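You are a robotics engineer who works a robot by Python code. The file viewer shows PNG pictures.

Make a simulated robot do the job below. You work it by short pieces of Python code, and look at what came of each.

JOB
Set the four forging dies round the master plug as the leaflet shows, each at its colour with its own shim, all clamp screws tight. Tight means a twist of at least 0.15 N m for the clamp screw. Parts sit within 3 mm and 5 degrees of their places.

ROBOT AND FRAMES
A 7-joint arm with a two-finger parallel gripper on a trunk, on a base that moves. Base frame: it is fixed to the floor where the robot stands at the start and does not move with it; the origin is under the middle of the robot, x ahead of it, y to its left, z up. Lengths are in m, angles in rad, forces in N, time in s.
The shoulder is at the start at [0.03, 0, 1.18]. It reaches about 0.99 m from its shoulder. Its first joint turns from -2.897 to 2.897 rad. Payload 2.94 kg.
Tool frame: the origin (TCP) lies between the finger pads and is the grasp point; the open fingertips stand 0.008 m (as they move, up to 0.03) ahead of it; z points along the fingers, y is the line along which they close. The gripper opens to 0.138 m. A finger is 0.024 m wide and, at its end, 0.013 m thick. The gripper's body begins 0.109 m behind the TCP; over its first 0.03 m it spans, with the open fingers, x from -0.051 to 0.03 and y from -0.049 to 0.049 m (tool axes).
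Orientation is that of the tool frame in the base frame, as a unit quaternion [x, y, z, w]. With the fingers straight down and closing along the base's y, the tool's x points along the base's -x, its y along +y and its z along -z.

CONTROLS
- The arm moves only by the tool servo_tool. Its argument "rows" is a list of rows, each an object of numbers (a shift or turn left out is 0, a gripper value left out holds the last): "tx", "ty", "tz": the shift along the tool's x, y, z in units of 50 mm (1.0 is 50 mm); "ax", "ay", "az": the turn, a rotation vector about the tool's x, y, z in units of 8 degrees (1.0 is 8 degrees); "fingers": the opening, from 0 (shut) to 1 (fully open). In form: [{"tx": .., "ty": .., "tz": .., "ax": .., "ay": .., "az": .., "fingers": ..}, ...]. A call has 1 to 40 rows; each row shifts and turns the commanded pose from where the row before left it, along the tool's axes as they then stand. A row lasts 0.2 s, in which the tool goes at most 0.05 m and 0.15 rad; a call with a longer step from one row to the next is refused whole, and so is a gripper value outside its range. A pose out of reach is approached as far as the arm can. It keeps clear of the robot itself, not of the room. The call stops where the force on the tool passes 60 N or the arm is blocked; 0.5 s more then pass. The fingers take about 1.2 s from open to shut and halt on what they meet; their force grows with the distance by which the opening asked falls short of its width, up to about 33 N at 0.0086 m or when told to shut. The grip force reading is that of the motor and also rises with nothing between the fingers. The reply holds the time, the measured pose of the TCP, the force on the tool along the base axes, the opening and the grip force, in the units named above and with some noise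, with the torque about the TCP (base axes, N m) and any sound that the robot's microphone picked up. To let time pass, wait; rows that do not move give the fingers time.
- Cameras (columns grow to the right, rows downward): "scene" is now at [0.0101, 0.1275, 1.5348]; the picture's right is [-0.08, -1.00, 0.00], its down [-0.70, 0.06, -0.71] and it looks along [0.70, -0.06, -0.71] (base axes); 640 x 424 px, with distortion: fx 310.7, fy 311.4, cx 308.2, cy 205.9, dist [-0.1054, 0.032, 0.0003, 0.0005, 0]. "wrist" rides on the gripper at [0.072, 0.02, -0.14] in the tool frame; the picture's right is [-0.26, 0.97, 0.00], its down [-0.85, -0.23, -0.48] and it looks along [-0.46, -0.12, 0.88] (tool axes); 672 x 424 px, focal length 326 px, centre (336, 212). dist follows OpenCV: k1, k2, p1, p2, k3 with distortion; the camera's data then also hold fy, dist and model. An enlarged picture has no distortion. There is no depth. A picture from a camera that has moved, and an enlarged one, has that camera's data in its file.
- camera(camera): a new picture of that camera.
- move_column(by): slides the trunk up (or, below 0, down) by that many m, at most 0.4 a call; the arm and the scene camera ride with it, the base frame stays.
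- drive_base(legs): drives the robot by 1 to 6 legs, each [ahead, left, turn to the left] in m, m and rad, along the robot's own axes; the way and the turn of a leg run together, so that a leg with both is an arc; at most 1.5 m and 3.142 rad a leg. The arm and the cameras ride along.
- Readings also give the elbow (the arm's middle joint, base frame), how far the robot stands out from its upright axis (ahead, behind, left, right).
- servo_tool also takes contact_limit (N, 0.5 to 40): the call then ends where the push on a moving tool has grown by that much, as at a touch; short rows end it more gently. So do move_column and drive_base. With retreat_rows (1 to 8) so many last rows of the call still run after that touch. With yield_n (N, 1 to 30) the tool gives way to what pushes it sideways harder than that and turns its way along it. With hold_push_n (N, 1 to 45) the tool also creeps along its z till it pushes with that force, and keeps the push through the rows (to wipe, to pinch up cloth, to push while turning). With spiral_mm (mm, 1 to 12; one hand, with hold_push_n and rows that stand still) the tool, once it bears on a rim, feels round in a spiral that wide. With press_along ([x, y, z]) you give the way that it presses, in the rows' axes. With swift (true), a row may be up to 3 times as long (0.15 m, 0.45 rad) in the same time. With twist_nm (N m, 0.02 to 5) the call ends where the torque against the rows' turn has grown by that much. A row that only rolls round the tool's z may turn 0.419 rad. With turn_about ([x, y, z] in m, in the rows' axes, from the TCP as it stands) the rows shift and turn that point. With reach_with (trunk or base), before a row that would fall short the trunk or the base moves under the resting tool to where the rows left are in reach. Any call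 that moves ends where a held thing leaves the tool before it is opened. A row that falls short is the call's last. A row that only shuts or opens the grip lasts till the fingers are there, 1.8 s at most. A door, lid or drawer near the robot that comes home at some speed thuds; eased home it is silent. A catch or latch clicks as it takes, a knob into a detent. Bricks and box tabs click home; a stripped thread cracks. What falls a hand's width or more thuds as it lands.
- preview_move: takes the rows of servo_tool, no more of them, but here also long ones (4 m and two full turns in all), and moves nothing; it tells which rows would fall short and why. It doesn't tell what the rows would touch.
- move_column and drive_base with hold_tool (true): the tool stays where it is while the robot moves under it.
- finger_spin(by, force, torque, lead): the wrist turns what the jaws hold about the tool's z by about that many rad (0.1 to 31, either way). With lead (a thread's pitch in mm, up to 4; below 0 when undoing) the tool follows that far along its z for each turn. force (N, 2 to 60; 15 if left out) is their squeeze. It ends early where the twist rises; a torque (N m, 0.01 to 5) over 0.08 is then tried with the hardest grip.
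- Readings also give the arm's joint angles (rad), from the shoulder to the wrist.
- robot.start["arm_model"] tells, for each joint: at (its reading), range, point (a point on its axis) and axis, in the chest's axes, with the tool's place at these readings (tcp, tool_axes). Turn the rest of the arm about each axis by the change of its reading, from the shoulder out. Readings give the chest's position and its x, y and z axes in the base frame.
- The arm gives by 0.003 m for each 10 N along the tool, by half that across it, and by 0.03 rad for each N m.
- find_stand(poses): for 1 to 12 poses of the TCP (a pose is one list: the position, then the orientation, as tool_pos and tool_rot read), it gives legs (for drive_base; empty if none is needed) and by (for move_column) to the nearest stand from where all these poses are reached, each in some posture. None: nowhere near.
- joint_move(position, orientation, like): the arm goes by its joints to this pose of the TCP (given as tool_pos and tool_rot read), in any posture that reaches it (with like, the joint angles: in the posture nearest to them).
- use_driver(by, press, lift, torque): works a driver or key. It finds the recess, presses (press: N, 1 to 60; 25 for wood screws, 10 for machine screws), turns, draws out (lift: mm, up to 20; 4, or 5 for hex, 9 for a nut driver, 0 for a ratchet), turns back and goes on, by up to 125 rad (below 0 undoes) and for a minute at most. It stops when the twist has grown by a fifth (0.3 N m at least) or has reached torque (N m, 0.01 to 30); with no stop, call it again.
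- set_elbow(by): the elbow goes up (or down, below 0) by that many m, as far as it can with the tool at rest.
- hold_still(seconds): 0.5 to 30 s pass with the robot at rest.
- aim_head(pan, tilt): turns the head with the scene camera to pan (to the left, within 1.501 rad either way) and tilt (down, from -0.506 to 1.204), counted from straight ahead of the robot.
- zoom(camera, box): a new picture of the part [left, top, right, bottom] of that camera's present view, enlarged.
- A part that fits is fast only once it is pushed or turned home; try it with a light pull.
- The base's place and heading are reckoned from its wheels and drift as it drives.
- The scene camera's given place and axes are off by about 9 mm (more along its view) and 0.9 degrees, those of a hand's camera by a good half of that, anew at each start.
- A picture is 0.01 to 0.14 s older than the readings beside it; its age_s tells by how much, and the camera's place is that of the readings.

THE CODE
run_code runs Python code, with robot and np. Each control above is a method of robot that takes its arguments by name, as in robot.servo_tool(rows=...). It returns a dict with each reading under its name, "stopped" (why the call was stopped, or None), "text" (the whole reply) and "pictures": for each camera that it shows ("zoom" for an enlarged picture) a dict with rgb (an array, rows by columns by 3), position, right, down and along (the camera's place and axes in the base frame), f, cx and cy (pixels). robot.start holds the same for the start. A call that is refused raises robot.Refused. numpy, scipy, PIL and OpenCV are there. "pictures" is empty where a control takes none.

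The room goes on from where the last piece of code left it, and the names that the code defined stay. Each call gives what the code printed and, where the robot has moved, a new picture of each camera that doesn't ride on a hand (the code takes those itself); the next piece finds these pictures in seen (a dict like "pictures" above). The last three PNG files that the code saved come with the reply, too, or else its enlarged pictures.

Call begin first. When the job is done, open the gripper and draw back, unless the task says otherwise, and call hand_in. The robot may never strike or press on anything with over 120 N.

Request:
begin()

```text
The code runs in /workdir/runs/start0.
time_s: 0.0
tool_pos: [0.3942, 0.1779, 1.1858]
tool_rot: [0.001, 1.0, -0.001, 0.001]
contact_force: [-0.3, -0.5, -0.1]
moment: [0.0, 0.02, 0.05]
opening: 0.138
grip_force: 0.0
joint angles: [-0.471, 0.079, -0.019, 1.815, 0.0, 1.246, 0.454]
elbow: [0.0851, 0.0296, 1.534]
trunk travel left (down, up): [-0.4, 0.054]
robot x, y, heading: [0.0047, -0.001, 0.001]
stands out: [0.445, 0.283, 0.283, 0.283]
chest position: [0.0007, -0.0004, 1.179]
chest axes: [[1.0, 0.0, 0.0], [0.0, 1.0, 0.0], [0.0, 0.0, 1.0]]
head pan, tilt: [-0.082, 0.785]
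at 0 s; pictures: scene
```

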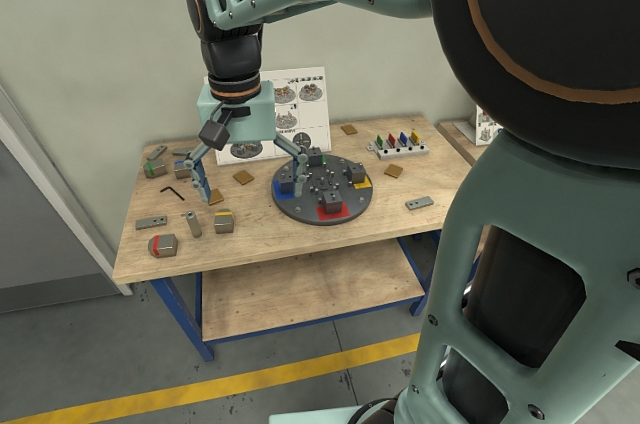

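```python
import json
print({k:(v if k not in('pictures',) else list(v)) for k,v in robot.start.items()})
from PIL import Image
def save(p,name):
    Image.fromarray(p['rgb'] if isinstance(p,dict) else p).save(name)
r=robot.zoom(camera='scene',box=[200,60,350,170]); save(r['pictures']['zoom'],'z1.png')
print({k:v for k,v in r['pictures']['zoom'].items() if k!='rgb'}, r['pictures']['zoom']['rgb'].shape)
r=robot.zoom(camera='scene',box=[250,120,450,240]); save(r['pictures']['zoom'],'z2.png')
r=robot.camera(camera='wrist'); save(r['pictures']['wrist'],'w.png')
print({k:v for k,v in r['pictures']['wrist'].items() if k!='rgb'})
print(r['text'])
```

```text
{'stopped': None, 'text': 'time_s: 0.0\ntool_pos: [0.3942, 0.1779, 1.1858]\ntool_rot: [0.001, 1.0, -0.001, 0.001]\ncontact_force: [-0.3, -0.5, -0.1]\nmoment: [0.0, 0.02, 0.05]\nopening: 0.138\ngrip_force: 0.0\njoint angles: [-0.471, 0.079, -0.019, 1.815, 0.0, 1.246, 0.454]\nelbow: [0.0851, 0.0296, 1.534]\ntrunk travel left (down, up): [-0.4, 0.054]\nrobot x, y, heading: [0.0047, -0.001, 0.001]\nstands out: [0.445, 0.283, 0.283, 0.283]\nchest position: [0.0007, -0.0004, 1.179]\nchest axes: [[1.0, 0.0, 0.0], [0.0, 1.0, 0.0], [0.0, 0.0, 1.0]]\nhead pan, tilt: [-0.082, 0.785]', 'time_s': 0.0, 'tool_pos': [0.3942, 0.1779, 1.1858], 'tool_rot': [0.001, 1.0, -0.001, 0.001], 'contact_force': [-0.3, -0.5, -0.1], 'moment': [0.0, 0.02, 0.05], 'opening': 0.138, 'grip_force': 0.0, 'joint angles': [-0.471, 0.079, -0.019, 1.815, 0.0, 1.246, 0.454], 'elbow': [0.0851, 0.0296, 1.534], 'trunk travel left (down, up)': [-0.4, 0.054], 'robot x, y, heading': [0.0047, -0.001, 0.001], 'stands out': [0.445, 0.283, 0.283, 0.283], 'chest position': [0.0007, -0.0004, 1.179], 'chest axes': [[1.0, 0.0, 0.0], [0.0, 1.0, 0.0], [0.0, 0.0, 1.0]], 'head pan,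 tilt': [-0.082, 0.785], 'pictures': ['scene', 'wrist'], 'arm_model': {'at': [-0.47159, 0.07871, -0.0192, 1.81497, 0.00017, 1.24686, 0.45344], 'range': [[-2.86234, 2.86234], [-1.46608, 2.05949], [-2.56563, 2.56563], [0.03491, 2.56563], [-2.86234, 2.86234], [-2.00713, 2.00713], [-3.00197, 3.00197]], 'point': [[0.03, 0.0, -0.14], [0.03, 0.0, 0.0], [0.0376, 0.0039, 0.1077], [0.0859, 0.0278, 0.3562], [0.1912, 0.0789, 0.3531], [0.3942, 0.1775, 0.2776], [0.3943, 0.1775, 0.2076]], 'axis': [[0.0, 0.0, -1.0], [-0.4543, 0.8909, 0.0], [0.07, 0.0357, 0.9969], [-0.4372, 0.8993, -0.0015], [0.8531, 0.4142, -0.3172], [-0.4372, 0.8994, -0.0013], [0.0016, -0.0007, -1.0]], 'slides': [False, False, False, False, False, False, False], 'tcp': [0.3946, 0.1773, 0.0056], 'tool_axes': [[-1.0, 0.001, -0.0016], [0.001, 1.0, -0.0007], [0.0016, -0.0007, -1.0]]}}
{'position': array([0.0101, 0.1275, 1.5348]), 'right': array([-0.0826, -0.9966,  0.    ]), 'down': array([-0.7045,  0.0584, -0.7073]), 'along': array([ 0.7049, -0.0584, -0.7069]), 'f': 1142.1, 'cx': 447.4, 'cy': 554.4, 'age_s': 0.023} (422, 640, 3)
{'position': array([0.3222, 0.1982, 1.3251]), 'right': array([2.636e-01, 9.646e-01, 5.000e-04]), 'down': array([ 0.8475, -0.2318,  0.4776]), 'along': array([ 0.4608, -0.1255, -0.8786]), 'f': 326.4, 'cx': 336.0, 'cy': 212.0, 'age_s': 0.051}
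taken
at 0 s; pictures: z1.png, z2.png, w.png
```

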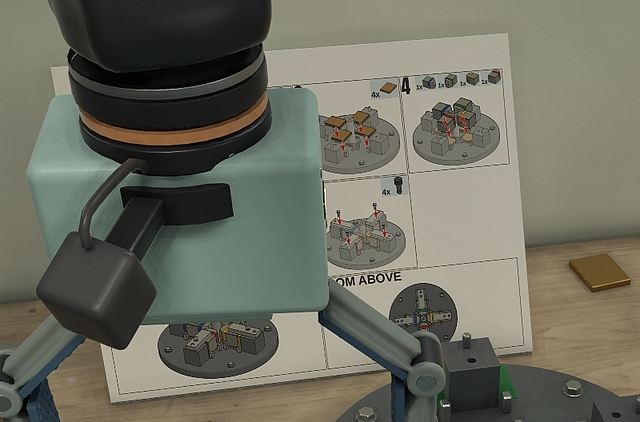

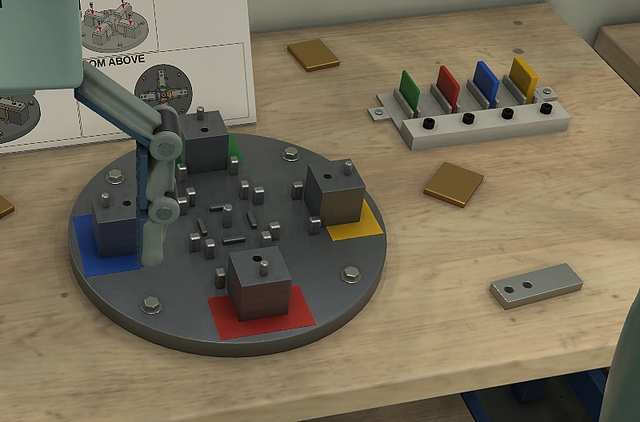

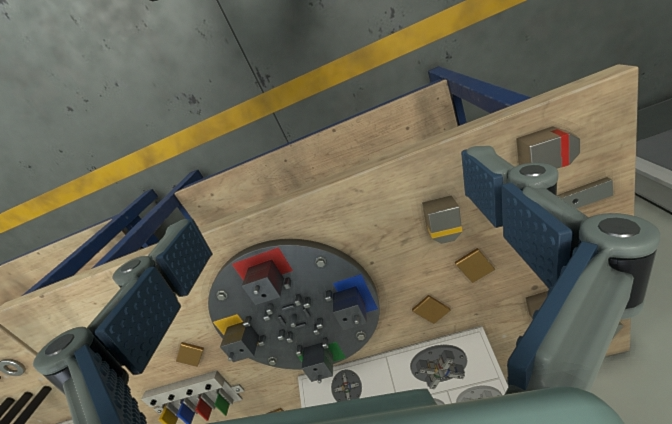

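```python
from scipy.spatial.transform import Rotation as Rot
import cv2, time
ST={'last':robot.start}
def upd(r):
    if 'tool_pos' in r: ST['last']=r
    return r
def pose():
    r=ST['last']; return np.array(r['tool_pos']),Rot.from_quat(r['tool_rot'])
def Rdown(yaw_deg=0):
    return Rot.from_euler('z',yaw_deg,degrees=True)*Rot.from_quat([0,1,0,0])
def mkrows(p0,R0,p1,R1,step=0.04,ang=0.12,fingers=None):
    d=np.array(p1)-p0; rv=(R0.inv()*R1).as_rotvec()
    n=int(max(1,np.ceil(np.linalg.norm(d)/step),np.ceil(np.linalg.norm(rv)/ang)))
    rows=[];R=R0
    for i in range(n):
        t=R.inv().apply(d/n)/0.05; a=rv/n/np.radians(8)
        row=dict(tx=float(t[0]),ty=float(t[1]),tz=float(t[2]),ax=float(a[0]),ay=float(a[1]),az=float(a[2]))
        if fingers is not None: row['fingers']=fingers
        rows.append(row); R=R*Rot.from_rotvec(rv/n)
    return rows
def brief(r):
    print('t',r.get('time_s'),'pos',r.get('tool_pos'),'rot',r.get('tool_rot'),'F',r.get('contact_force'),'M',r.get('moment'),'open',r.get('opening'),'grip',r.get('grip_force'),'stopped',r.get('stopped'))
def goto(p,R=None,step=0.04,ang=0.12,fingers=None,v=True,**kw):
    p0,R0=pose()
    if R is None: R=R0
    rows=mkrows(p0,R0,np.array(p,float),R,step,ang,fingers)
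    while rows:
        r=upd(robot.servo_tool(rows=rows[:40],**kw)); rows=rows[40:]
        if r['stopped']: break
    if v: brief(r)
    return r
r=goto([0.30,0.45,1.25],Rdown(0))
print(r['text'])
r=robot.zoom(camera='scene',box=[200,60,350,170]); save(r['pictures']['zoom'],'z1.png')
r=robot.zoom(camera='scene',box=[110,130,290,270]); save(r['pictures']['zoom'],'z2.png')
```

```text
t 2.1 pos [0.3015, 0.4505, 1.2497] rot [0.0, 1.0, -0.002, 0.001] F [0.3, -0.9, 0.1] M [0.02, 0.02, 0.0] open 0.138 grip 0.0 stopped None
time_s: 2.1
tool_pos: [0.3015, 0.4505, 1.2497]
tool_rot: [0.0, 1.0, -0.002, 0.001]
contact_force: [0.3, -0.9, 0.1]
moment: [0.02, 0.02, 0.0]
opening: 0.138
grip_force: 0.0
joint angles: [-0.888, 0.421, 0.22, 1.18, -0.094, 1.553, 1.094]
elbow: [0.1355, 0.1426, 1.498]
joints allow a turn about the tool's z of: [2.094, -4.363]
trunk travel left (down, up): [-0.4, 0.054]
robot x, y, heading: [0.0047, -0.001, 0.001]
stands out: [0.352, 0.283, 0.544, 0.283]
chest position: [0.0007, -0.0007, 1.179]
chest axes: [[1.0, 0.0, 0.0], [0.0, 1.0, 0.0004], [0.0, -0.0004, 1.0]]
head pan, tilt: [-0.082, 0.785]
at 2 s; pictures: scene, z1.png, z2.png
```

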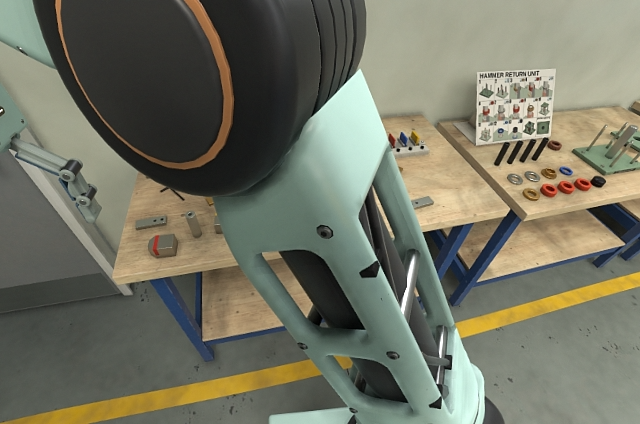

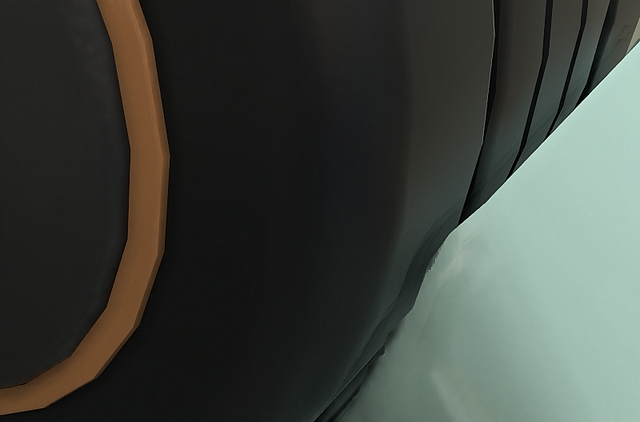

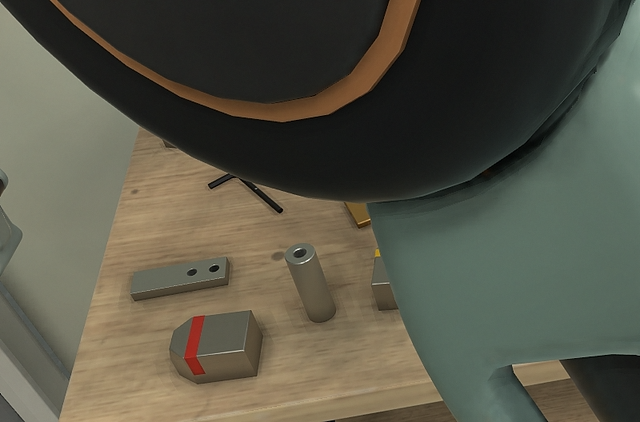

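```python
r=goto([0.40,0.1,1.25],Rdown(0))
r=goto([0.36,-0.30,1.25],Rdown(0))
print(r['text'])
r=robot.zoom(camera='scene',box=[200,60,350,170]); save(r['pictures']['zoom'],'z1.png')
r=robot.zoom(camera='scene',box=[110,130,290,270]); save(r['pictures']['zoom'],'z2.png')
```

```text
t 5.6 pos [0.3973, 0.101, 1.2478] rot [-0.001, 1.0, 0.005, 0.001] F [-0.3, 0.1, -0.2] M [-0.01, -0.01, -0.04] open 0.138 grip 0.1 stopped None
t 8.3 pos [0.3599, -0.3017, 1.2553] rot [-0.002, 1.0, 0.001, -0.001] F [0.2, 0.0, 0.3] M [-0.01, 0.01, 0.02] open 0.138 grip 0.1 stopped None
time_s: 8.3
tool_pos: [0.3599, -0.3017, 1.2553]
tool_rot: [-0.002, 1.0, 0.001, -0.001]
contact_force: [0.2, 0.0, 0.3]
moment: [-0.01, 0.01, 0.02]
opening: 0.138
grip_force: 0.1
joint angles: [-0.183, 0.356, -1.215, 1.499, 0.332, 1.518, -1.031]
elbow: [0.1697, -0.008, 1.5168]
joints allow a turn about the tool's z of: [4.538, -2.094]
trunk travel left (down, up): [-0.4, 0.054]
robot x, y, heading: [0.0047, -0.001, 0.001]
stands out: [0.412, 0.283, 0.283, 0.394]
chest position: [0.0006, -0.0003, 1.1794]
chest axes: [[1.0, 0.0, 0.0001], [0.0, 1.0, -0.0001], [-0.0001, 0.0001, 1.0]]
head pan, tilt: [-0.082, 0.785]
at 8 s; pictures: scene, z1.png, z2.png
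```

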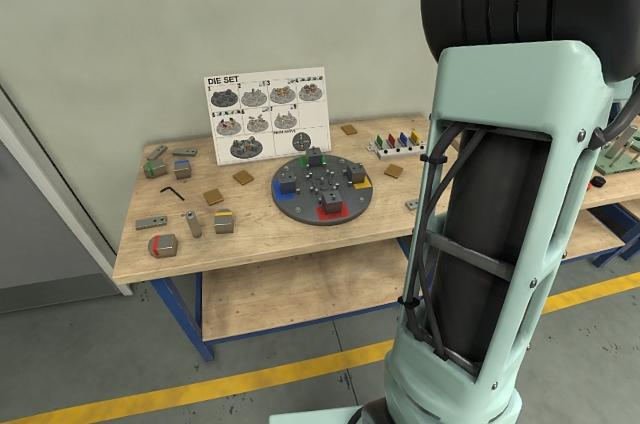

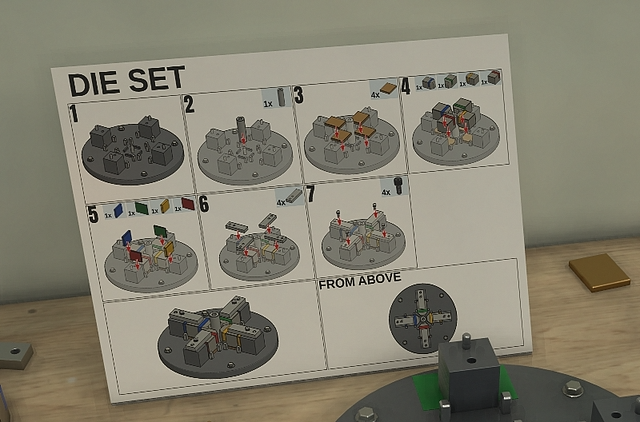

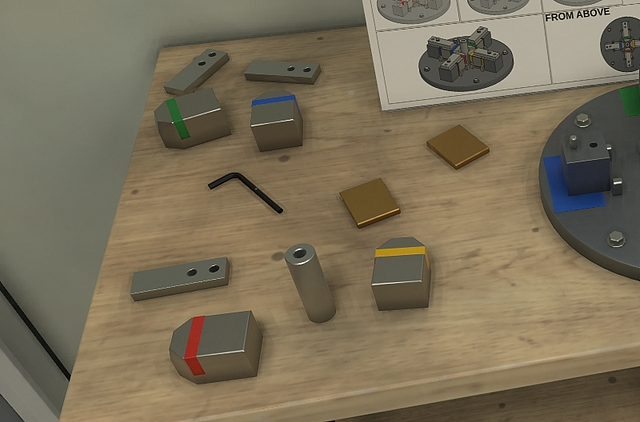

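```python
def zoom(cam,box,name):
    r=robot.zoom(camera=cam,box=list(box)); p=r['pictures']['zoom']; save(p,name); return p
zoom('scene',[205,78,272,122],'z1.png')
zoom('scene',[264,72,331,116],'z2.png')
zoom('scene',[208,105,275,149],'z3.png')
```

```text
at 8 s; pictures: z1.png, z2.png, z3.png
```

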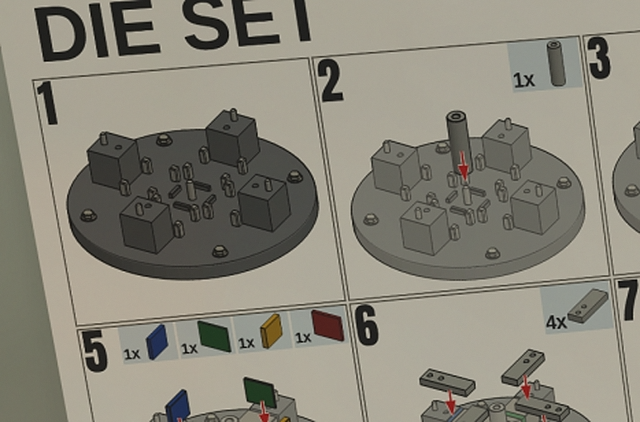

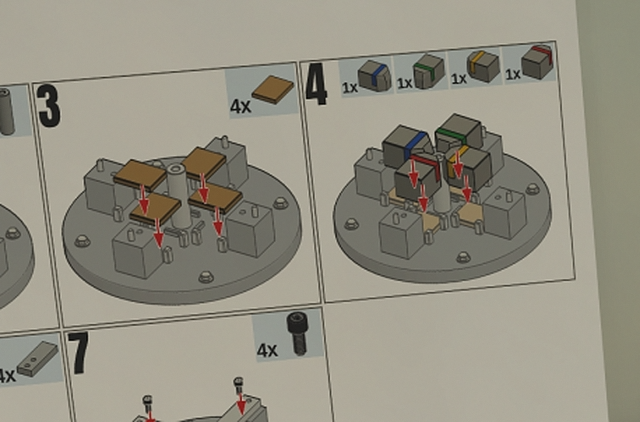

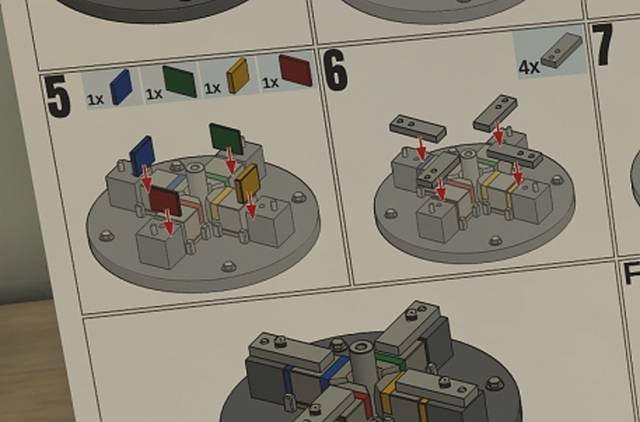

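```python
zoom('scene',[264,103,339,156],'z1.png')
zoom('scene',[215,127,275,167],'z2.png')
zoom('scene',[265,143,385,228],'z3.png')
```

```text
at 8 s; pictures: z1.png, z2.png, z3.png
```

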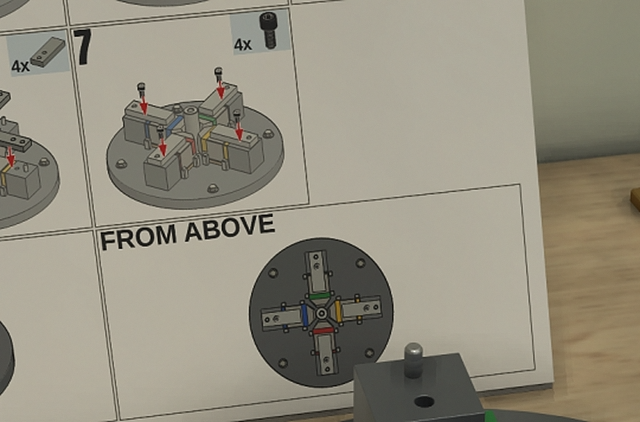

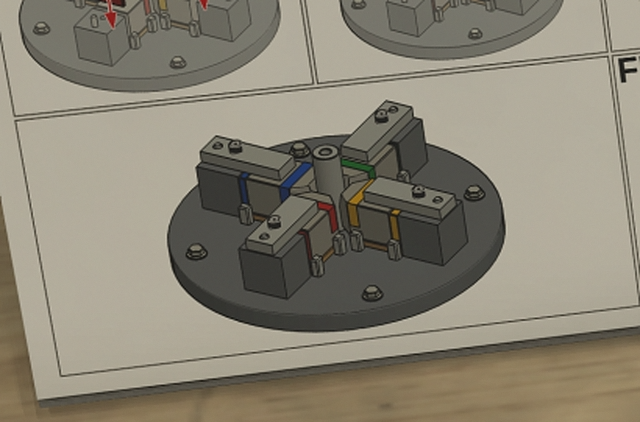

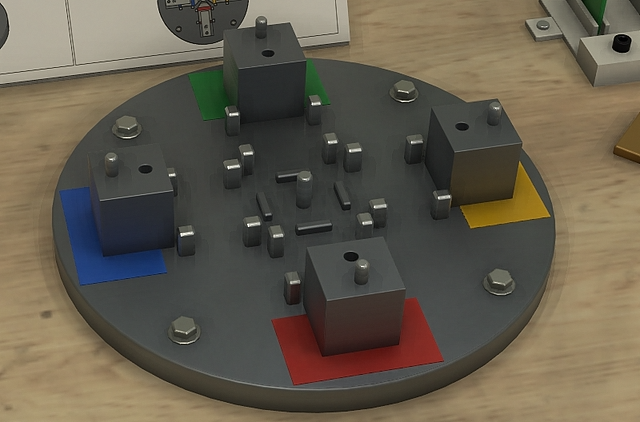

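```python
def ray(p,u,v):
    if 'dist' in p and p['dist'] is not None:
        K=np.array([[p['f'],0,p['cx']],[0,p.get('fy',p['f']),p['cy']],[0,0,1]])
        x,y=cv2.undistortPoints(np.array([[[u,v]]],float),K,np.array(p['dist'],float))[0,0]
    else:
        x=(u-p['cx'])/p['f']; y=(v-p['cy'])/p['f']
    d=np.array(p['along'])+x*np.array(p['right'])+y*np.array(p['down'])
    return np.array(p['position'],float),d/np.linalg.norm(d)
def onz(p,u,v,z):
    o,d=ray(p,u,v); return o+d*(z-o[2])/d[2]
def tri(obs):
    A=np.zeros((3,3));b=np.zeros(3)
    for p,u,v in obs:
        o,d=ray(p,u,v);M=np.eye(3)-np.outer(d,d);A+=M;b+=M@o
    X=np.linalg.solve(A,b)
    return X,[float(np.linalg.norm(np.cross(X-ray(p,u,v)[0],ray(p,u,v)[1]))) for p,u,v in obs]
S0=seen['scene']; W0=robot.start['pictures']['wrist']
print({k:v for k,v in S0.items() if k!='rgb'})
print(tri([(S0,243,177),(W0,431,309)]),tri([(S0,213,196),(W0,475,264)]),tri([(S0,394,171),(W0,190,353)]),tri([(S0,112,280),(W0,637,66)]))
z=0.90
for n,(u,v) in dict(FL=(112,280),FR=(510,215),BL=(143,146),BR=(425,115),fix=(322,188),red=(163,248),yel=(224,224),plug=(196,234),bar1=(151,222),key=(172,192),green=(155,171),blue=(183,171),bar2=(157,152),bar3=(185,152),br1=(213,196),br2=(243,177),br3=(349,130),br4=(394,171),bar4=(418,203),rack=(400,150),leafL=(218,165),leafR=(331,152)).items():
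    print(n,onz(S0,u,v,z).round(3))
zoom('scene',[360,115,440,168],'z1.png')
```

```text
{'position': array([0.01  , 0.1277, 1.5352]), 'right': array([-8.270e-02, -9.966e-01,  1.000e-04]), 'down': array([-0.7045,  0.0583, -0.7073]), 'along': array([ 0.7049, -0.0586, -0.7069]), 'f': 310.7, 'cx': 308.2, 'cy': 205.9, 'fy': 311.4, 'dist': array([-0.1054,  0.032 ,  0.0003,  0.0005,  0.    ]), 'model': 'radial', 'age_s': 0.022}
(array([0.6032458 , 0.23329177, 1.05766281]), [0.0055581951295041974, 0.005558195129504095]) (array([0.63325502, 0.32018463, 0.97050956]), [0.01226904683434852, 0.012269046834348369]) (array([ 0.76765298, -0.21357032,  0.90718596]), [0.0034593129346996926, 0.003459312934699646]) (array([0.47695309, 0.61386241, 0.81906274]), [0.010773766301587545, 0.010773766301587507])
FL [0.43 0.57 0.9 ]
FR [ 0.557 -0.51   0.9  ]
BL [1.009 0.664 0.9  ]
BR [ 1.143 -0.461  0.9  ]
fix [0.717 0.026 0.9  ]
red [0.521 0.465 0.9  ]
yel [0.592 0.312 0.9  ]
plug [0.562 0.385 0.9  ]
bar1 [0.616 0.523 0.9  ]
key [0.739 0.49  0.9  ]
green [0.851 0.574 0.9  ]
blue [0.841 0.477 0.9  ]
bar2 [0.963 0.598 0.9  ]
bar3 [0.952 0.493 0.9  ]
br1 [0.709 0.358 0.9  ]
br2 [0.791 0.273 0.9  ]
br3 [ 1.043 -0.116  0.9  ]
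br4 [ 0.782 -0.22   0.9  ]
bar4 [ 0.629 -0.25   0.9  ]
rack [ 0.898 -0.276  0.9  ]
leafL [0.863 0.362 0.9  ]
leafR [ 0.903 -0.027  0.9  ]
at 8 s; pictures: z1.png
```

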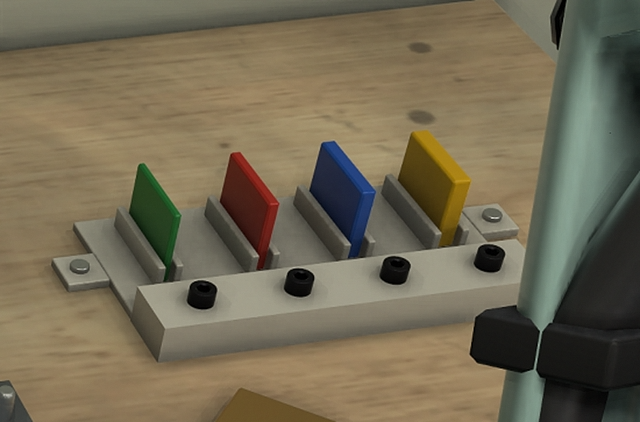

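```python
VIEWS=[]
def snap(name=None,keep=True):
    r0=upd(robot.hold_still(seconds=0.5))
    r=robot.camera(camera='wrist'); p=r['pictures']['wrist']
    p['tp']=np.array(r0['tool_pos']); p['tq']=np.array(r0['tool_rot']); p['base']=r0['robot x, y, heading']; p['joints']=r0['joint angles']
    if name: save(p,name)
    if keep: VIEWS.append(p)
    return p
goto([0.52,-0.20,1.15],Rdown(0)); a=snap('a.png')
goto([0.55,0.03,1.12],Rdown(0)); b=snap('b.png')
goto([0.50,0.30,1.12],Rdown(0)); c=snap('c.png')
for p in (a,b,c):
    R=Rot.from_quat(p['tq']); print(R.inv().apply(p['position']-p['tp']), R.inv().apply(p['right']), R.inv().apply(p['along']), p['f'])
print(ST['last']['text'])
```

```text
t 9.9 pos [0.5215, -0.2023, 1.1456] rot [0.003, 1.0, -0.003, -0.003] F [-0.4, 0.4, 0.2] M [0.02, 0.03, 0.03] open 0.138 grip 0.1 stopped None
t 12.0 pos [0.5477, 0.0315, 1.1178] rot [0.0, 1.0, -0.003, 0.001] F [-0.1, -0.3, 0.3] M [0.03, 0.01, 0.01] open 0.138 grip 0.1 stopped None
t 14.3 pos [0.5013, 0.2976, 1.121] rot [0.0, 1.0, 0.0, -0.003] F [-0.5, -0.4, 0.1] M [0.04, 0.0, 0.01] open 0.138 grip 0.0 stopped None
[ 0.07256234  0.01958579 -0.13912176] [-0.26138659  0.96525139  0.00201495] [-0.45884343 -0.12595828  0.87958257] 326.4
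[ 0.07101942  0.02071942 -0.14038404] [-2.62500405e-01  9.64999595e-01 -9.04999190e-04] [-0.45964263 -0.12424263  0.87927129] 326.4
[ 0.07253486  0.02075657 -0.13888538] [-2.61796669e-01  9.65102221e-01  5.89614435e-04] [-0.46108046 -0.12562031  0.87845392] 326.4
time_s: 14.8
tool_pos: [0.5014, 0.2974, 1.1211]
tool_rot: [0.0, 1.0, 0.002, -0.003]
contact_force: [0.3, 0.6, 0.8]
mean force: [0.15, 0.21, -0.47]
moment: [0.0, -0.03, -0.01]
opening: 0.138
grip_force: 0.1
joint angles: [-1.159, 0.745, -1.016, 1.353, 0.632, 1.384, 0.152]
elbow: [0.1582, 0.2247, 1.4328]
trunk travel left (down, up): [-0.4, 0.054]
robot x, y, heading: [0.0047, -0.001, 0.001]
stands out: [0.552, 0.283, 0.391, 0.283]
chest position: [0.0007, -0.0004, 1.1788]
chest axes: [[1.0, 0.0, 0.0], [0.0, 1.0, 0.0], [0.0, 0.0, 1.0]]
head pan, tilt: [-0.082, 0.785]
at 15 s; pictures: scene, a.png, b.png, c.png
```

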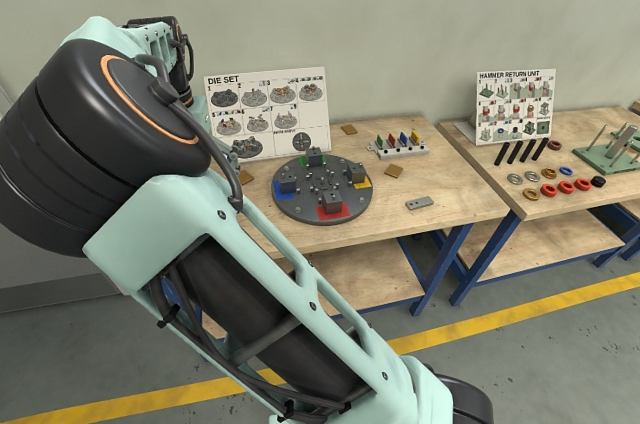

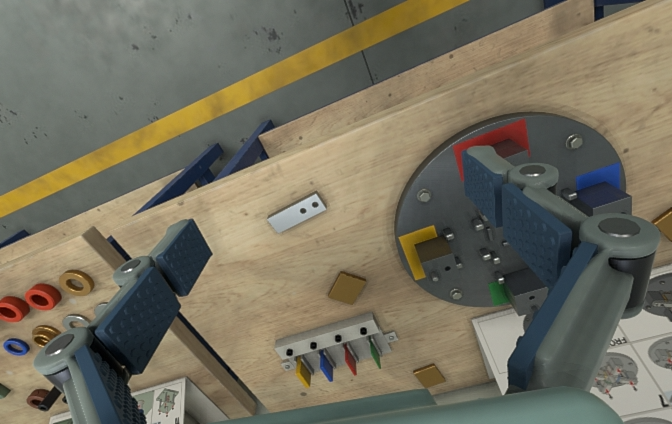

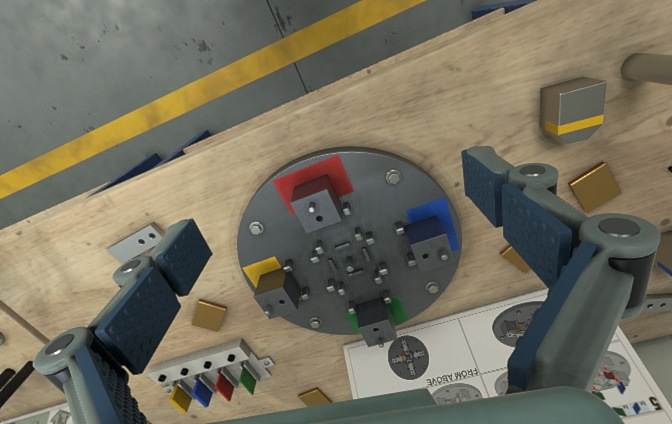

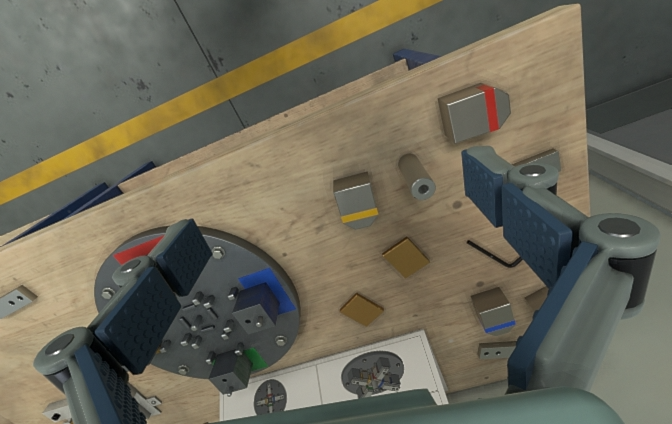

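```python
print(tri([(a,347,287),(b,209,316)]), tri([(b,595,186),(c,405,257)]), tri([(a,429,376),(b,315,397)]),tri([(c,580,5),(W0,637,66)]), tri([(b,595,186),(c,405,257),(W0,475,264),(S0,213,196)]))
for i in range(5):
    r=robot.camera(camera='wrist'); p=r['pictures']['wrist']; print(p['position'],p['right'],p['along'], [k for k in r if k not in('pictures',)])
for i in range(5):
    r=robot.hold_still(seconds=0.5); print(r['tool_pos'],r['tool_rot'],r['joint angles'],r['chest position'],r['robot x, y, heading'])
```

```text
(array([ 0.82877416, -0.27057538,  0.84911256]), [0.0019485522511157635, 0.0019485522511156793]) (array([0.74204585, 0.34243011, 0.85444288]), [0.00021248903186925352, 0.00021248903186920961]) (array([ 1.11233605, -0.16620906,  0.84254805]), [0.001396984250519599, 0.0013969842505197072]) (array([0.47011348, 0.59126062, 0.82933358]), [0.0009354420323346081, 0.0009354420323347513]) (array([0.73962149, 0.34901487, 0.86009199]), [0.00888719081679948, 0.0069623194908275685, 0.007718361855135896, 0.0223811568159603])
[0.4297 0.3176 1.2605] [0.2618 0.9651 0.0017] [ 0.4558 -0.1221 -0.8817] ['stopped', 'text', 'taken']
[0.4297 0.3176 1.2605] [0.2618 0.9651 0.0017] [ 0.4558 -0.1221 -0.8817] ['stopped', 'text', 'taken']
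[0.4297 0.3176 1.2605] [0.2618 0.9651 0.0017] [ 0.4558 -0.1221 -0.8817] ['stopped', 'text', 'taken']
[0.4297 0.3176 1.2605] [0.2618 0.9651 0.0017] [ 0.4558 -0.1221 -0.8817] ['stopped', 'text', 'taken']
[0.4297 0.3176 1.2605] [0.2618 0.9651 0.0017] [ 0.4558 -0.1221 -0.8817] ['stopped', 'text', 'taken']
[0.5014, 0.2973, 1.1212] [0.0, 1.0, 0.002, -0.003] [-1.159, 0.745, -1.016, 1.353, 0.632, 1.384, 0.152] [0.0007, -0.0004, 1.1788] [0.0047, -0.001, 0.001]
[0.5014, 0.2973, 1.1211] [0.0, 1.0, 0.002, -0.003] [-1.159, 0.745, -1.016, 1.353, 0.632, 1.384, 0.152] [0.0007, -0.0004, 1.1788] [0.0047, -0.001, 0.001]
[0.5014, 0.2973, 1.1211] [0.0, 1.0, 0.002, -0.003] [-1.159, 0.745, -1.016, 1.353, 0.632, 1.384, 0.152] [0.0007, -0.0004, 1.1788] [0.0047, -0.001, 0.001]
[0.5014, 0.2973, 1.1211] [0.0, 1.0, 0.002, -0.003] [-1.159, 0.745, -1.016, 1.353, 0.632, 1.384, 0.152] [0.0007, -0.0004, 1.1788] [0.0047, -0.001, 0.001]
[0.5014, 0.2973, 1.1211] [0.0, 1.0, 0.002, -0.003] [-1.159, 0.745, -1.016, 1.353, 0.632, 1.384, 0.152] [0.0007, -0.0004, 1.1788] [0.0047, -0.001, 0.001]
at 17 s; pictures: scene
```

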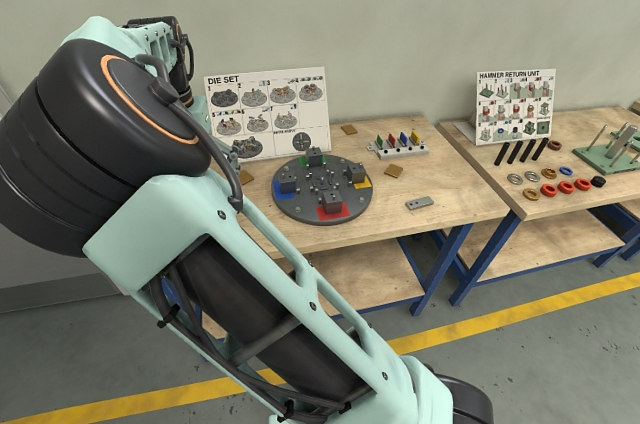

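```python
z=0.845
for n,(u,v) in dict(FL=(112,280),FR=(510,215),BL=(143,146),BR=(425,115),fix=(322,188),red=(163,248),yel=(224,224),plug=(196,234),bar1=(151,222),key=(172,192),green=(155,171),blue=(183,171),bar2=(157,152),bar3=(185,152),br1=(213,196),br2=(243,177),br3=(349,130),br4=(394,171),bar4=(418,203),rack=(400,150),leafL=(218,165),leafR=(331,152)).items():
    print(n,onz(S0,u,v,z).round(3))
print('legs',onz(S0,208,361,0),onz(S0,414,316,0))
q=[0,1,0,0]
for P in ([1.11,-0.166,0.855],[1.04,0.64,0.855],[0.95,-0.3,0.88]):
    print(robot.find_stand(poses=[P+q])['text'])
goto([0.40,0.1,1.25],Rdown(0))
goto([0.36,-0.30,1.25],Rdown(0))
r=upd(robot.aim_head(pan=0.3,tilt=1.2))
```

```text
FL [0.467 0.609 0.845]
FR [ 0.605 -0.566  0.845]
BL [1.096 0.71  0.845]
BR [ 1.241 -0.512  0.845]
fix [0.778 0.018 0.845]
red [0.565 0.494 0.845]
yel [0.643 0.328 0.845]
plug [0.61  0.407 0.845]
bar1 [0.669 0.557 0.845]
key [0.802 0.521 0.845]
green [0.924 0.613 0.845]
blue [0.913 0.507 0.845]
bar2 [1.046 0.639 0.845]
bar3 [1.033 0.524 0.845]
br1 [0.77  0.378 0.845]
br2 [0.859 0.285 0.845]
br3 [ 1.133 -0.137  0.845]
br4 [ 0.849 -0.25   0.845]
bar4 [ 0.682 -0.282  0.845]
rack [ 0.975 -0.311  0.845]
leafL [0.936 0.382 0.845]
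leafR [ 0.981 -0.04   0.845]
legs [0.53828798 0.5642701  0.        ] [ 0.68094458 -0.48615448  0.        ]
legs: None
by: None
legs: [[0.525, 0.9, 0.0]]
by: 0.0
legs: [[0.3, -0.225, 0.0]]
by: 0.0
t 19.3 pos [0.398, 0.1029, 1.2501] rot [-0.001, 1.0, 0.0, 0.002] F [-0.2, 0.4, 0.3] M [0.06, 0.04, -0.01] open 0.138 grip 0.1 stopped None
t 19.8 pos [0.3979, 0.0969, 1.2508] rot [0.0, 1.0, 0.0, 0.001] F [-0.1, 0.0, -0.5] M [0.0, 0.0, -0.02] open 0.138 grip 0.1 stopped None
at 21 s; pictures: scene
```

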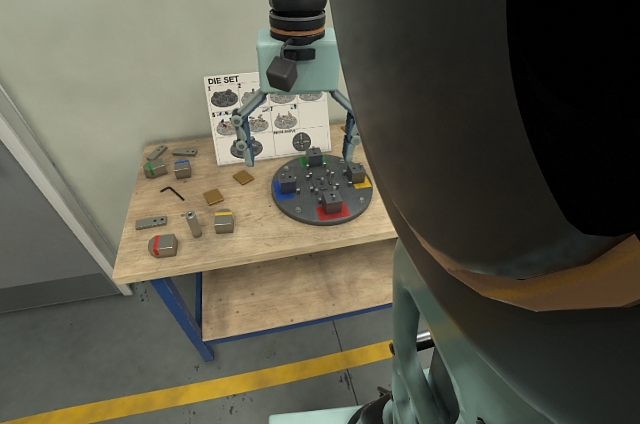

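```python
print(r['text']); print(r['stopped'])
p0,R0=pose()
print(robot.preview_move(rows=mkrows(p0,R0,np.array([0.36,-0.3,1.25]),Rdown(0)))['text'])
```

```text
time_s: 20.8
tool_pos: [0.3979, 0.0973, 1.2507]
tool_rot: [-0.002, 1.0, -0.001, 0.0]
contact_force: [0.8, 1.1, -0.7]
moment: [0.0, 0.0, 0.0]
opening: 0.138
grip_force: 0.0
joint angles: [-1.822, 0.188, -1.73, 1.731, 0.185, 1.44, 0.066]
elbow: [0.0493, 0.0669, 1.5343]
trunk travel left (down, up): [-0.4, 0.054]
robot x, y, heading: [0.0047, -0.001, 0.001]
stands out: [0.449, 0.283, 0.283, 0.283]
chest position: [0.0007, -0.0004, 1.1793]
chest axes: [[1.0, 0.0, 0.0], [0.0, 1.0, 0.0], [0.0, 0.0, 1.0]]
head pan, tilt: [-0.082, 0.785]
cut short: leg 1
None
would fall short: row 1, 2, 3, 4, 5, 6, 7, 8, 9, 10 (row 1: the arm would meet the robot's body; short by 0.039 m and 0.0 rad; another posture of the arm reaches the last pose; with reach_with the robot looks for a place from which the rows are in reach)
at 21 s; pictures: scene
```

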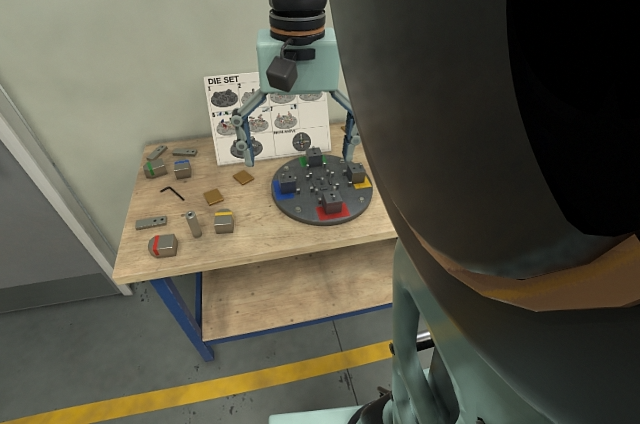

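```python
r=upd(robot.joint_move(position=[0.42,-0.25,1.22],orientation=[0,1,0,0],like=[0.5,0.3,0,1.5,0,1.3,-0.5])); print(r['text'])
r=upd(robot.aim_head(pan=0.3,tilt=1.2)); print(r['text'])
```

```text
time_s: 26.0
tool_pos: [0.4187, -0.2495, 1.2199]
tool_rot: [0.001, 1.0, 0.0, -0.001]
contact_force: [-0.1, -0.3, 0.9]
moment: [0.01, -0.03, -0.01]
opening: 0.138
grip_force: 0.0
joint angles: [0.489, 0.225, -0.098, 1.534, 0.021, 1.386, -0.585]
elbow: [0.1267, -0.0547, 1.5259]
trunk travel left (down, up): [-0.4, 0.054]
robot x, y, heading: [0.0047, -0.001, 0.001]
stands out: [0.471, 0.283, 0.283, 0.343]
chest position: [0.0006, -0.0004, 1.1794]
chest axes: [[1.0, 0.0, 0.0001], [0.0, 1.0, 0.0], [-0.0001, 0.0, 1.0]]
head pan, tilt: [-0.082, 0.785]
time_s: 27.3
tool_pos: [0.4188, -0.2495, 1.2199]
tool_rot: [0.001, 1.0, 0.0, -0.001]
contact_force: [-0.6, -0.7, -0.5]
moment: [-0.01, 0.02, 0.02]
opening: 0.138
grip_force: 0.1
joint angles: [0.489, 0.223, -0.098, 1.534, 0.021, 1.386, -0.585]
elbow: [0.1267, -0.0547, 1.5259]
trunk travel left (down, up): [-0.4, 0.054]
robot x, y, heading: [0.0047, -0.001, 0.001]
stands out: [0.471, 0.283, 0.283, 0.343]
chest position: [0.0007, -0.0004, 1.1794]
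chest axes: [[1.0, 0.0, 0.0], [0.0, 1.0, 0.0], [0.0, 0.0, 1.0]]
head pan, tilt: [0.302, 1.201]
at 27 s; pictures: scene
```

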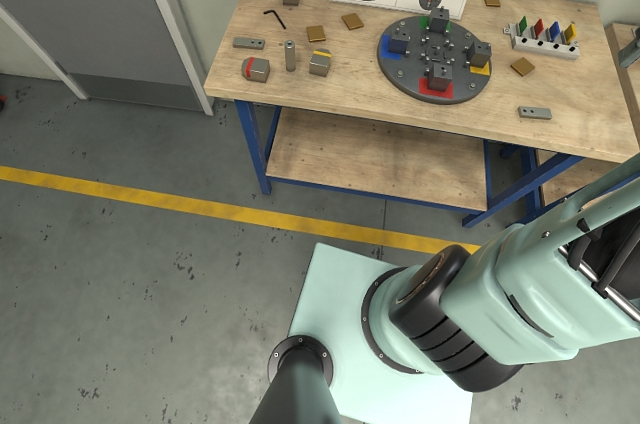

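```python
r=upd(robot.aim_head(pan=0.0,tilt=0.85))
goto([0.42,-0.25,1.15],Rdown(-80)); d=snap('a.png'); print(d['joints'])
goto([0.40,-0.25,1.15],Rdown(-150)); e=snap('b.png'); print(e['joints'])
```

```text
t 31.4 pos [0.4235, -0.2503, 1.1498] rot [0.643, 0.766, 0.001, -0.001] F [-0.4, -0.3, -0.4] M [-0.01, -0.02, 0.02] open 0.138 grip 0.0 stopped None
[0.405, 0.267, -0.195, 1.681, 0.056, 1.199, 0.778]
t 34.3 pos [0.3998, -0.2508, 1.1505] rot [0.966, 0.259, 0.003, 0.002] F [-0.2, -0.4, -1.1] M [-0.04, 0.01, 0.03] open 0.138 grip 0.0 stopped None
[0.278, 0.22, -0.372, 1.756, 0.086, 1.176, 1.946]
at 35 s; pictures: scene, a.png, b.png
```

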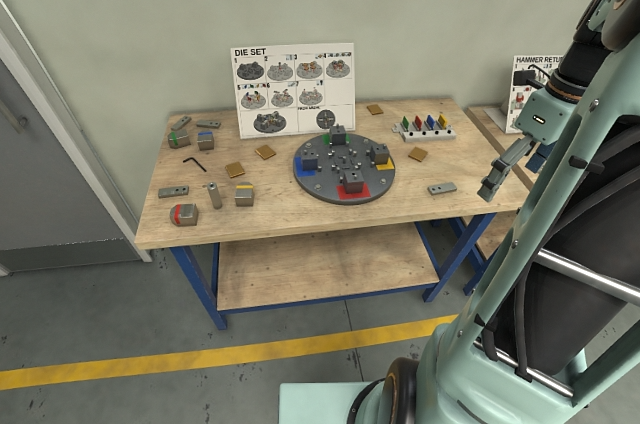

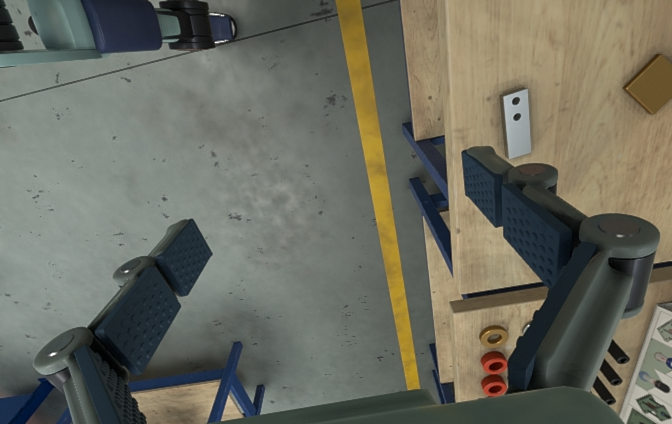

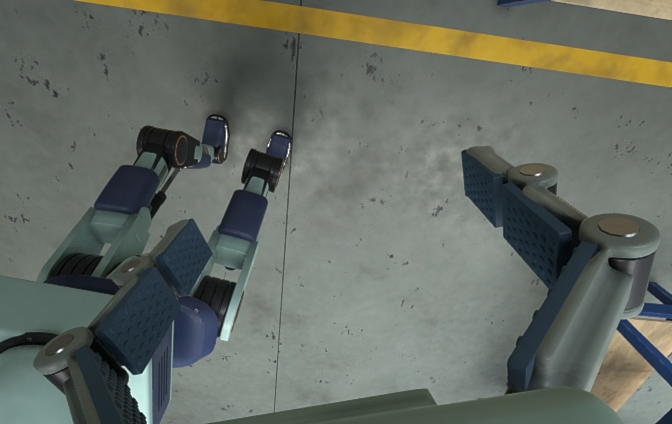

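```python
goto([0.42,-0.25,1.2],Rdown(0))
def Rtilt(yaw,tilt):  # fingers lean outward (along the yaw direction) by tilt degrees
    return Rot.from_euler('z',yaw,degrees=True)*Rot.from_euler('y',-tilt,degrees=True)*Rot.from_quat([0,1,0,0])
print(Rtilt(0,20).apply([0,0,1]))
for x in (0.9,0.95,1.0,1.03,1.06,1.09):
    print(x,robot.find_stand(poses=[[x,-0.15,0.855]+list(Rdown(7).as_quat())])['text'].replace('\n',' '))
for t in (10,15,20,25,30):
    print(t,robot.find_stand(poses=[[1.12,-0.15,0.855]+list(Rtilt(7,t).as_quat())])['text'].replace('\n',' '))
```

```text
t 39.7 pos [0.4166, -0.2496, 1.2001] rot [-0.001, 1.0, 0.001, 0.0] F [-1.0, -0.3, -0.3] M [0.01, 0.02, 0.0] open 0.138 grip 0.2 stopped None
[ 0.34202014  0.         -0.93969262]
0.9 legs: [[0.3, -0.15, 0.0]] by: 0.0
0.95 legs: [[0.3, -0.15, 0.0]] by: 0.0
1.0 legs: [[0.3, -0.15, 0.0]] by: 0.0
1.03 legs: None by: None
1.06 legs: None by: None
1.09 legs: None by: None
10 legs: None by: None
15 legs: None by: None
20 legs: None by: None
25 legs: [[0.3, -0.15, 0.0]] by: -0.1
30 legs: [[0.3, -0.15, 0.0]] by: -0.1
at 40 s; pictures: scene
```

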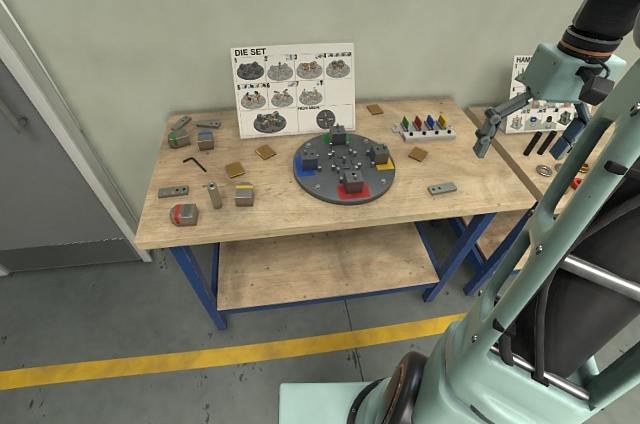

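```python
import datetime; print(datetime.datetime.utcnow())
goto([0.40,-0.1,1.2],Rdown(0))
r=upd(robot.drive_base(legs=[[0.0,0.0,0.117],[0.262,0.0,0.0]])); print(r['text'])
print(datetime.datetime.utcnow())
```

```text
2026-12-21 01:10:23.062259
t 40.9 pos [0.4014, -0.1, 1.2] rot [0.0, 1.0, 0.0, 0.0] F [0.2, 0.1, -1.0] M [0.04, 0.04, -0.02] open 0.138 grip 0.0 stopped None
time_s: 43.5
tool_pos: [0.6688, -0.0242, 1.2004]
tool_rot: [-0.055, 0.998, 0.002, -0.001]
contact_force: [-0.5, 0.2, -0.1]
moment: [-0.02, 0.04, -0.01]
opening: 0.138
grip_force: 0.1
joint angles: [0.305, 0.016, 0.04, 1.843, 0.002, 1.285, -0.265]
elbow: [0.33, 0.0281, 1.5388]
trunk travel left (down, up): [-0.399, 0.054]
robot x, y, heading: [0.2598, 0.0302, 0.109]
stands out: [0.453, 0.283, 0.283, 0.283]
chest position: [0.2595, 0.0311, 1.1794]
chest axes: [[0.9939, 0.11, -0.0002], [-0.11, 0.9939, 0.0], [0.0002, 0.0, 1.0]]
head pan, tilt: [0.0, 0.85]
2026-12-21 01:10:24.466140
at 44 s; pictures: scene
```

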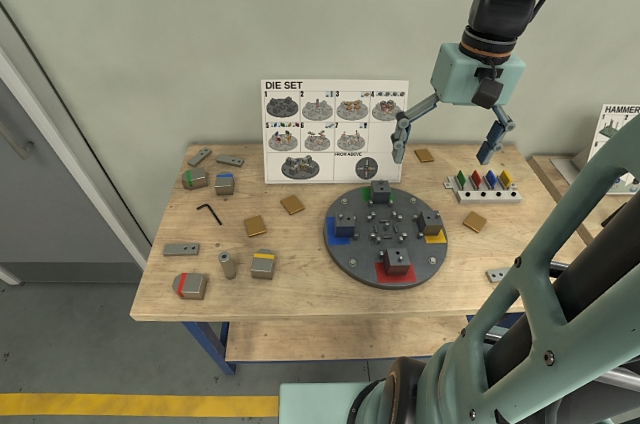

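```python
def mosaic(s=2,box=(0,0,672,424)):
    # hi-res picture from tiles of zoom
    x0,y0,x1,y1=box; tw,th=672/s,424/s
    nx=int(np.ceil((x1-x0)/tw-1e-6)); ny=int(np.ceil((y1-y0)/th-1e-6))
    rows=[];P=None
    for j in range(ny):
        row=[]
        for i in range(nx):
            p=robot.zoom(camera='wrist',box=[x0+i*tw,y0+j*th,x0+(i+1)*tw,y0+(j+1)*th])['pictures']['zoom']
            if P is None: P=dict(p)
            row.append(p['rgb'])
        rows.append(np.hstack(row))
    P['rgb']=np.vstack(rows); return P
goto([0.72,0.02,1.02],Rdown(7))
p=snap('a.png',keep=False)
t=time.time()
for b_ in ([0,0,336,212],[336,212,672,424],[100,50,268,156],[100.5,50,268.5,156]):
    z_=robot.zoom(camera='wrist',box=b_)['pictures']['zoom']; print(z_['rgb'].shape,z_['f'],z_['cx'],z_['cy'])
print(time.time()-t)
m=mosaic(2); save(m,'b.png'); print(m['rgb'].shape,m['f'],m['cx'],m['cy'])
```

```text
t 45.0 pos [0.7197, 0.0191, 1.0178] rot [-0.059, 0.998, 0.002, 0.0] F [-0.3, 0.2, 0.2] M [-0.02, -0.01, 0.01] open 0.138 grip 0.0 stopped None
(424, 672, 3) 652.9 672.0 424.0
(424, 672, 3) 652.9 0.0 0.0
(424, 672, 3) 1305.7 944.0 648.0
(424, 672, 3) 1305.7 942.0 648.0
2.277631998062134
(848, 1344, 3) 652.9 672.0 424.0
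at 45 s; pictures: scene, a.png, b.png
```

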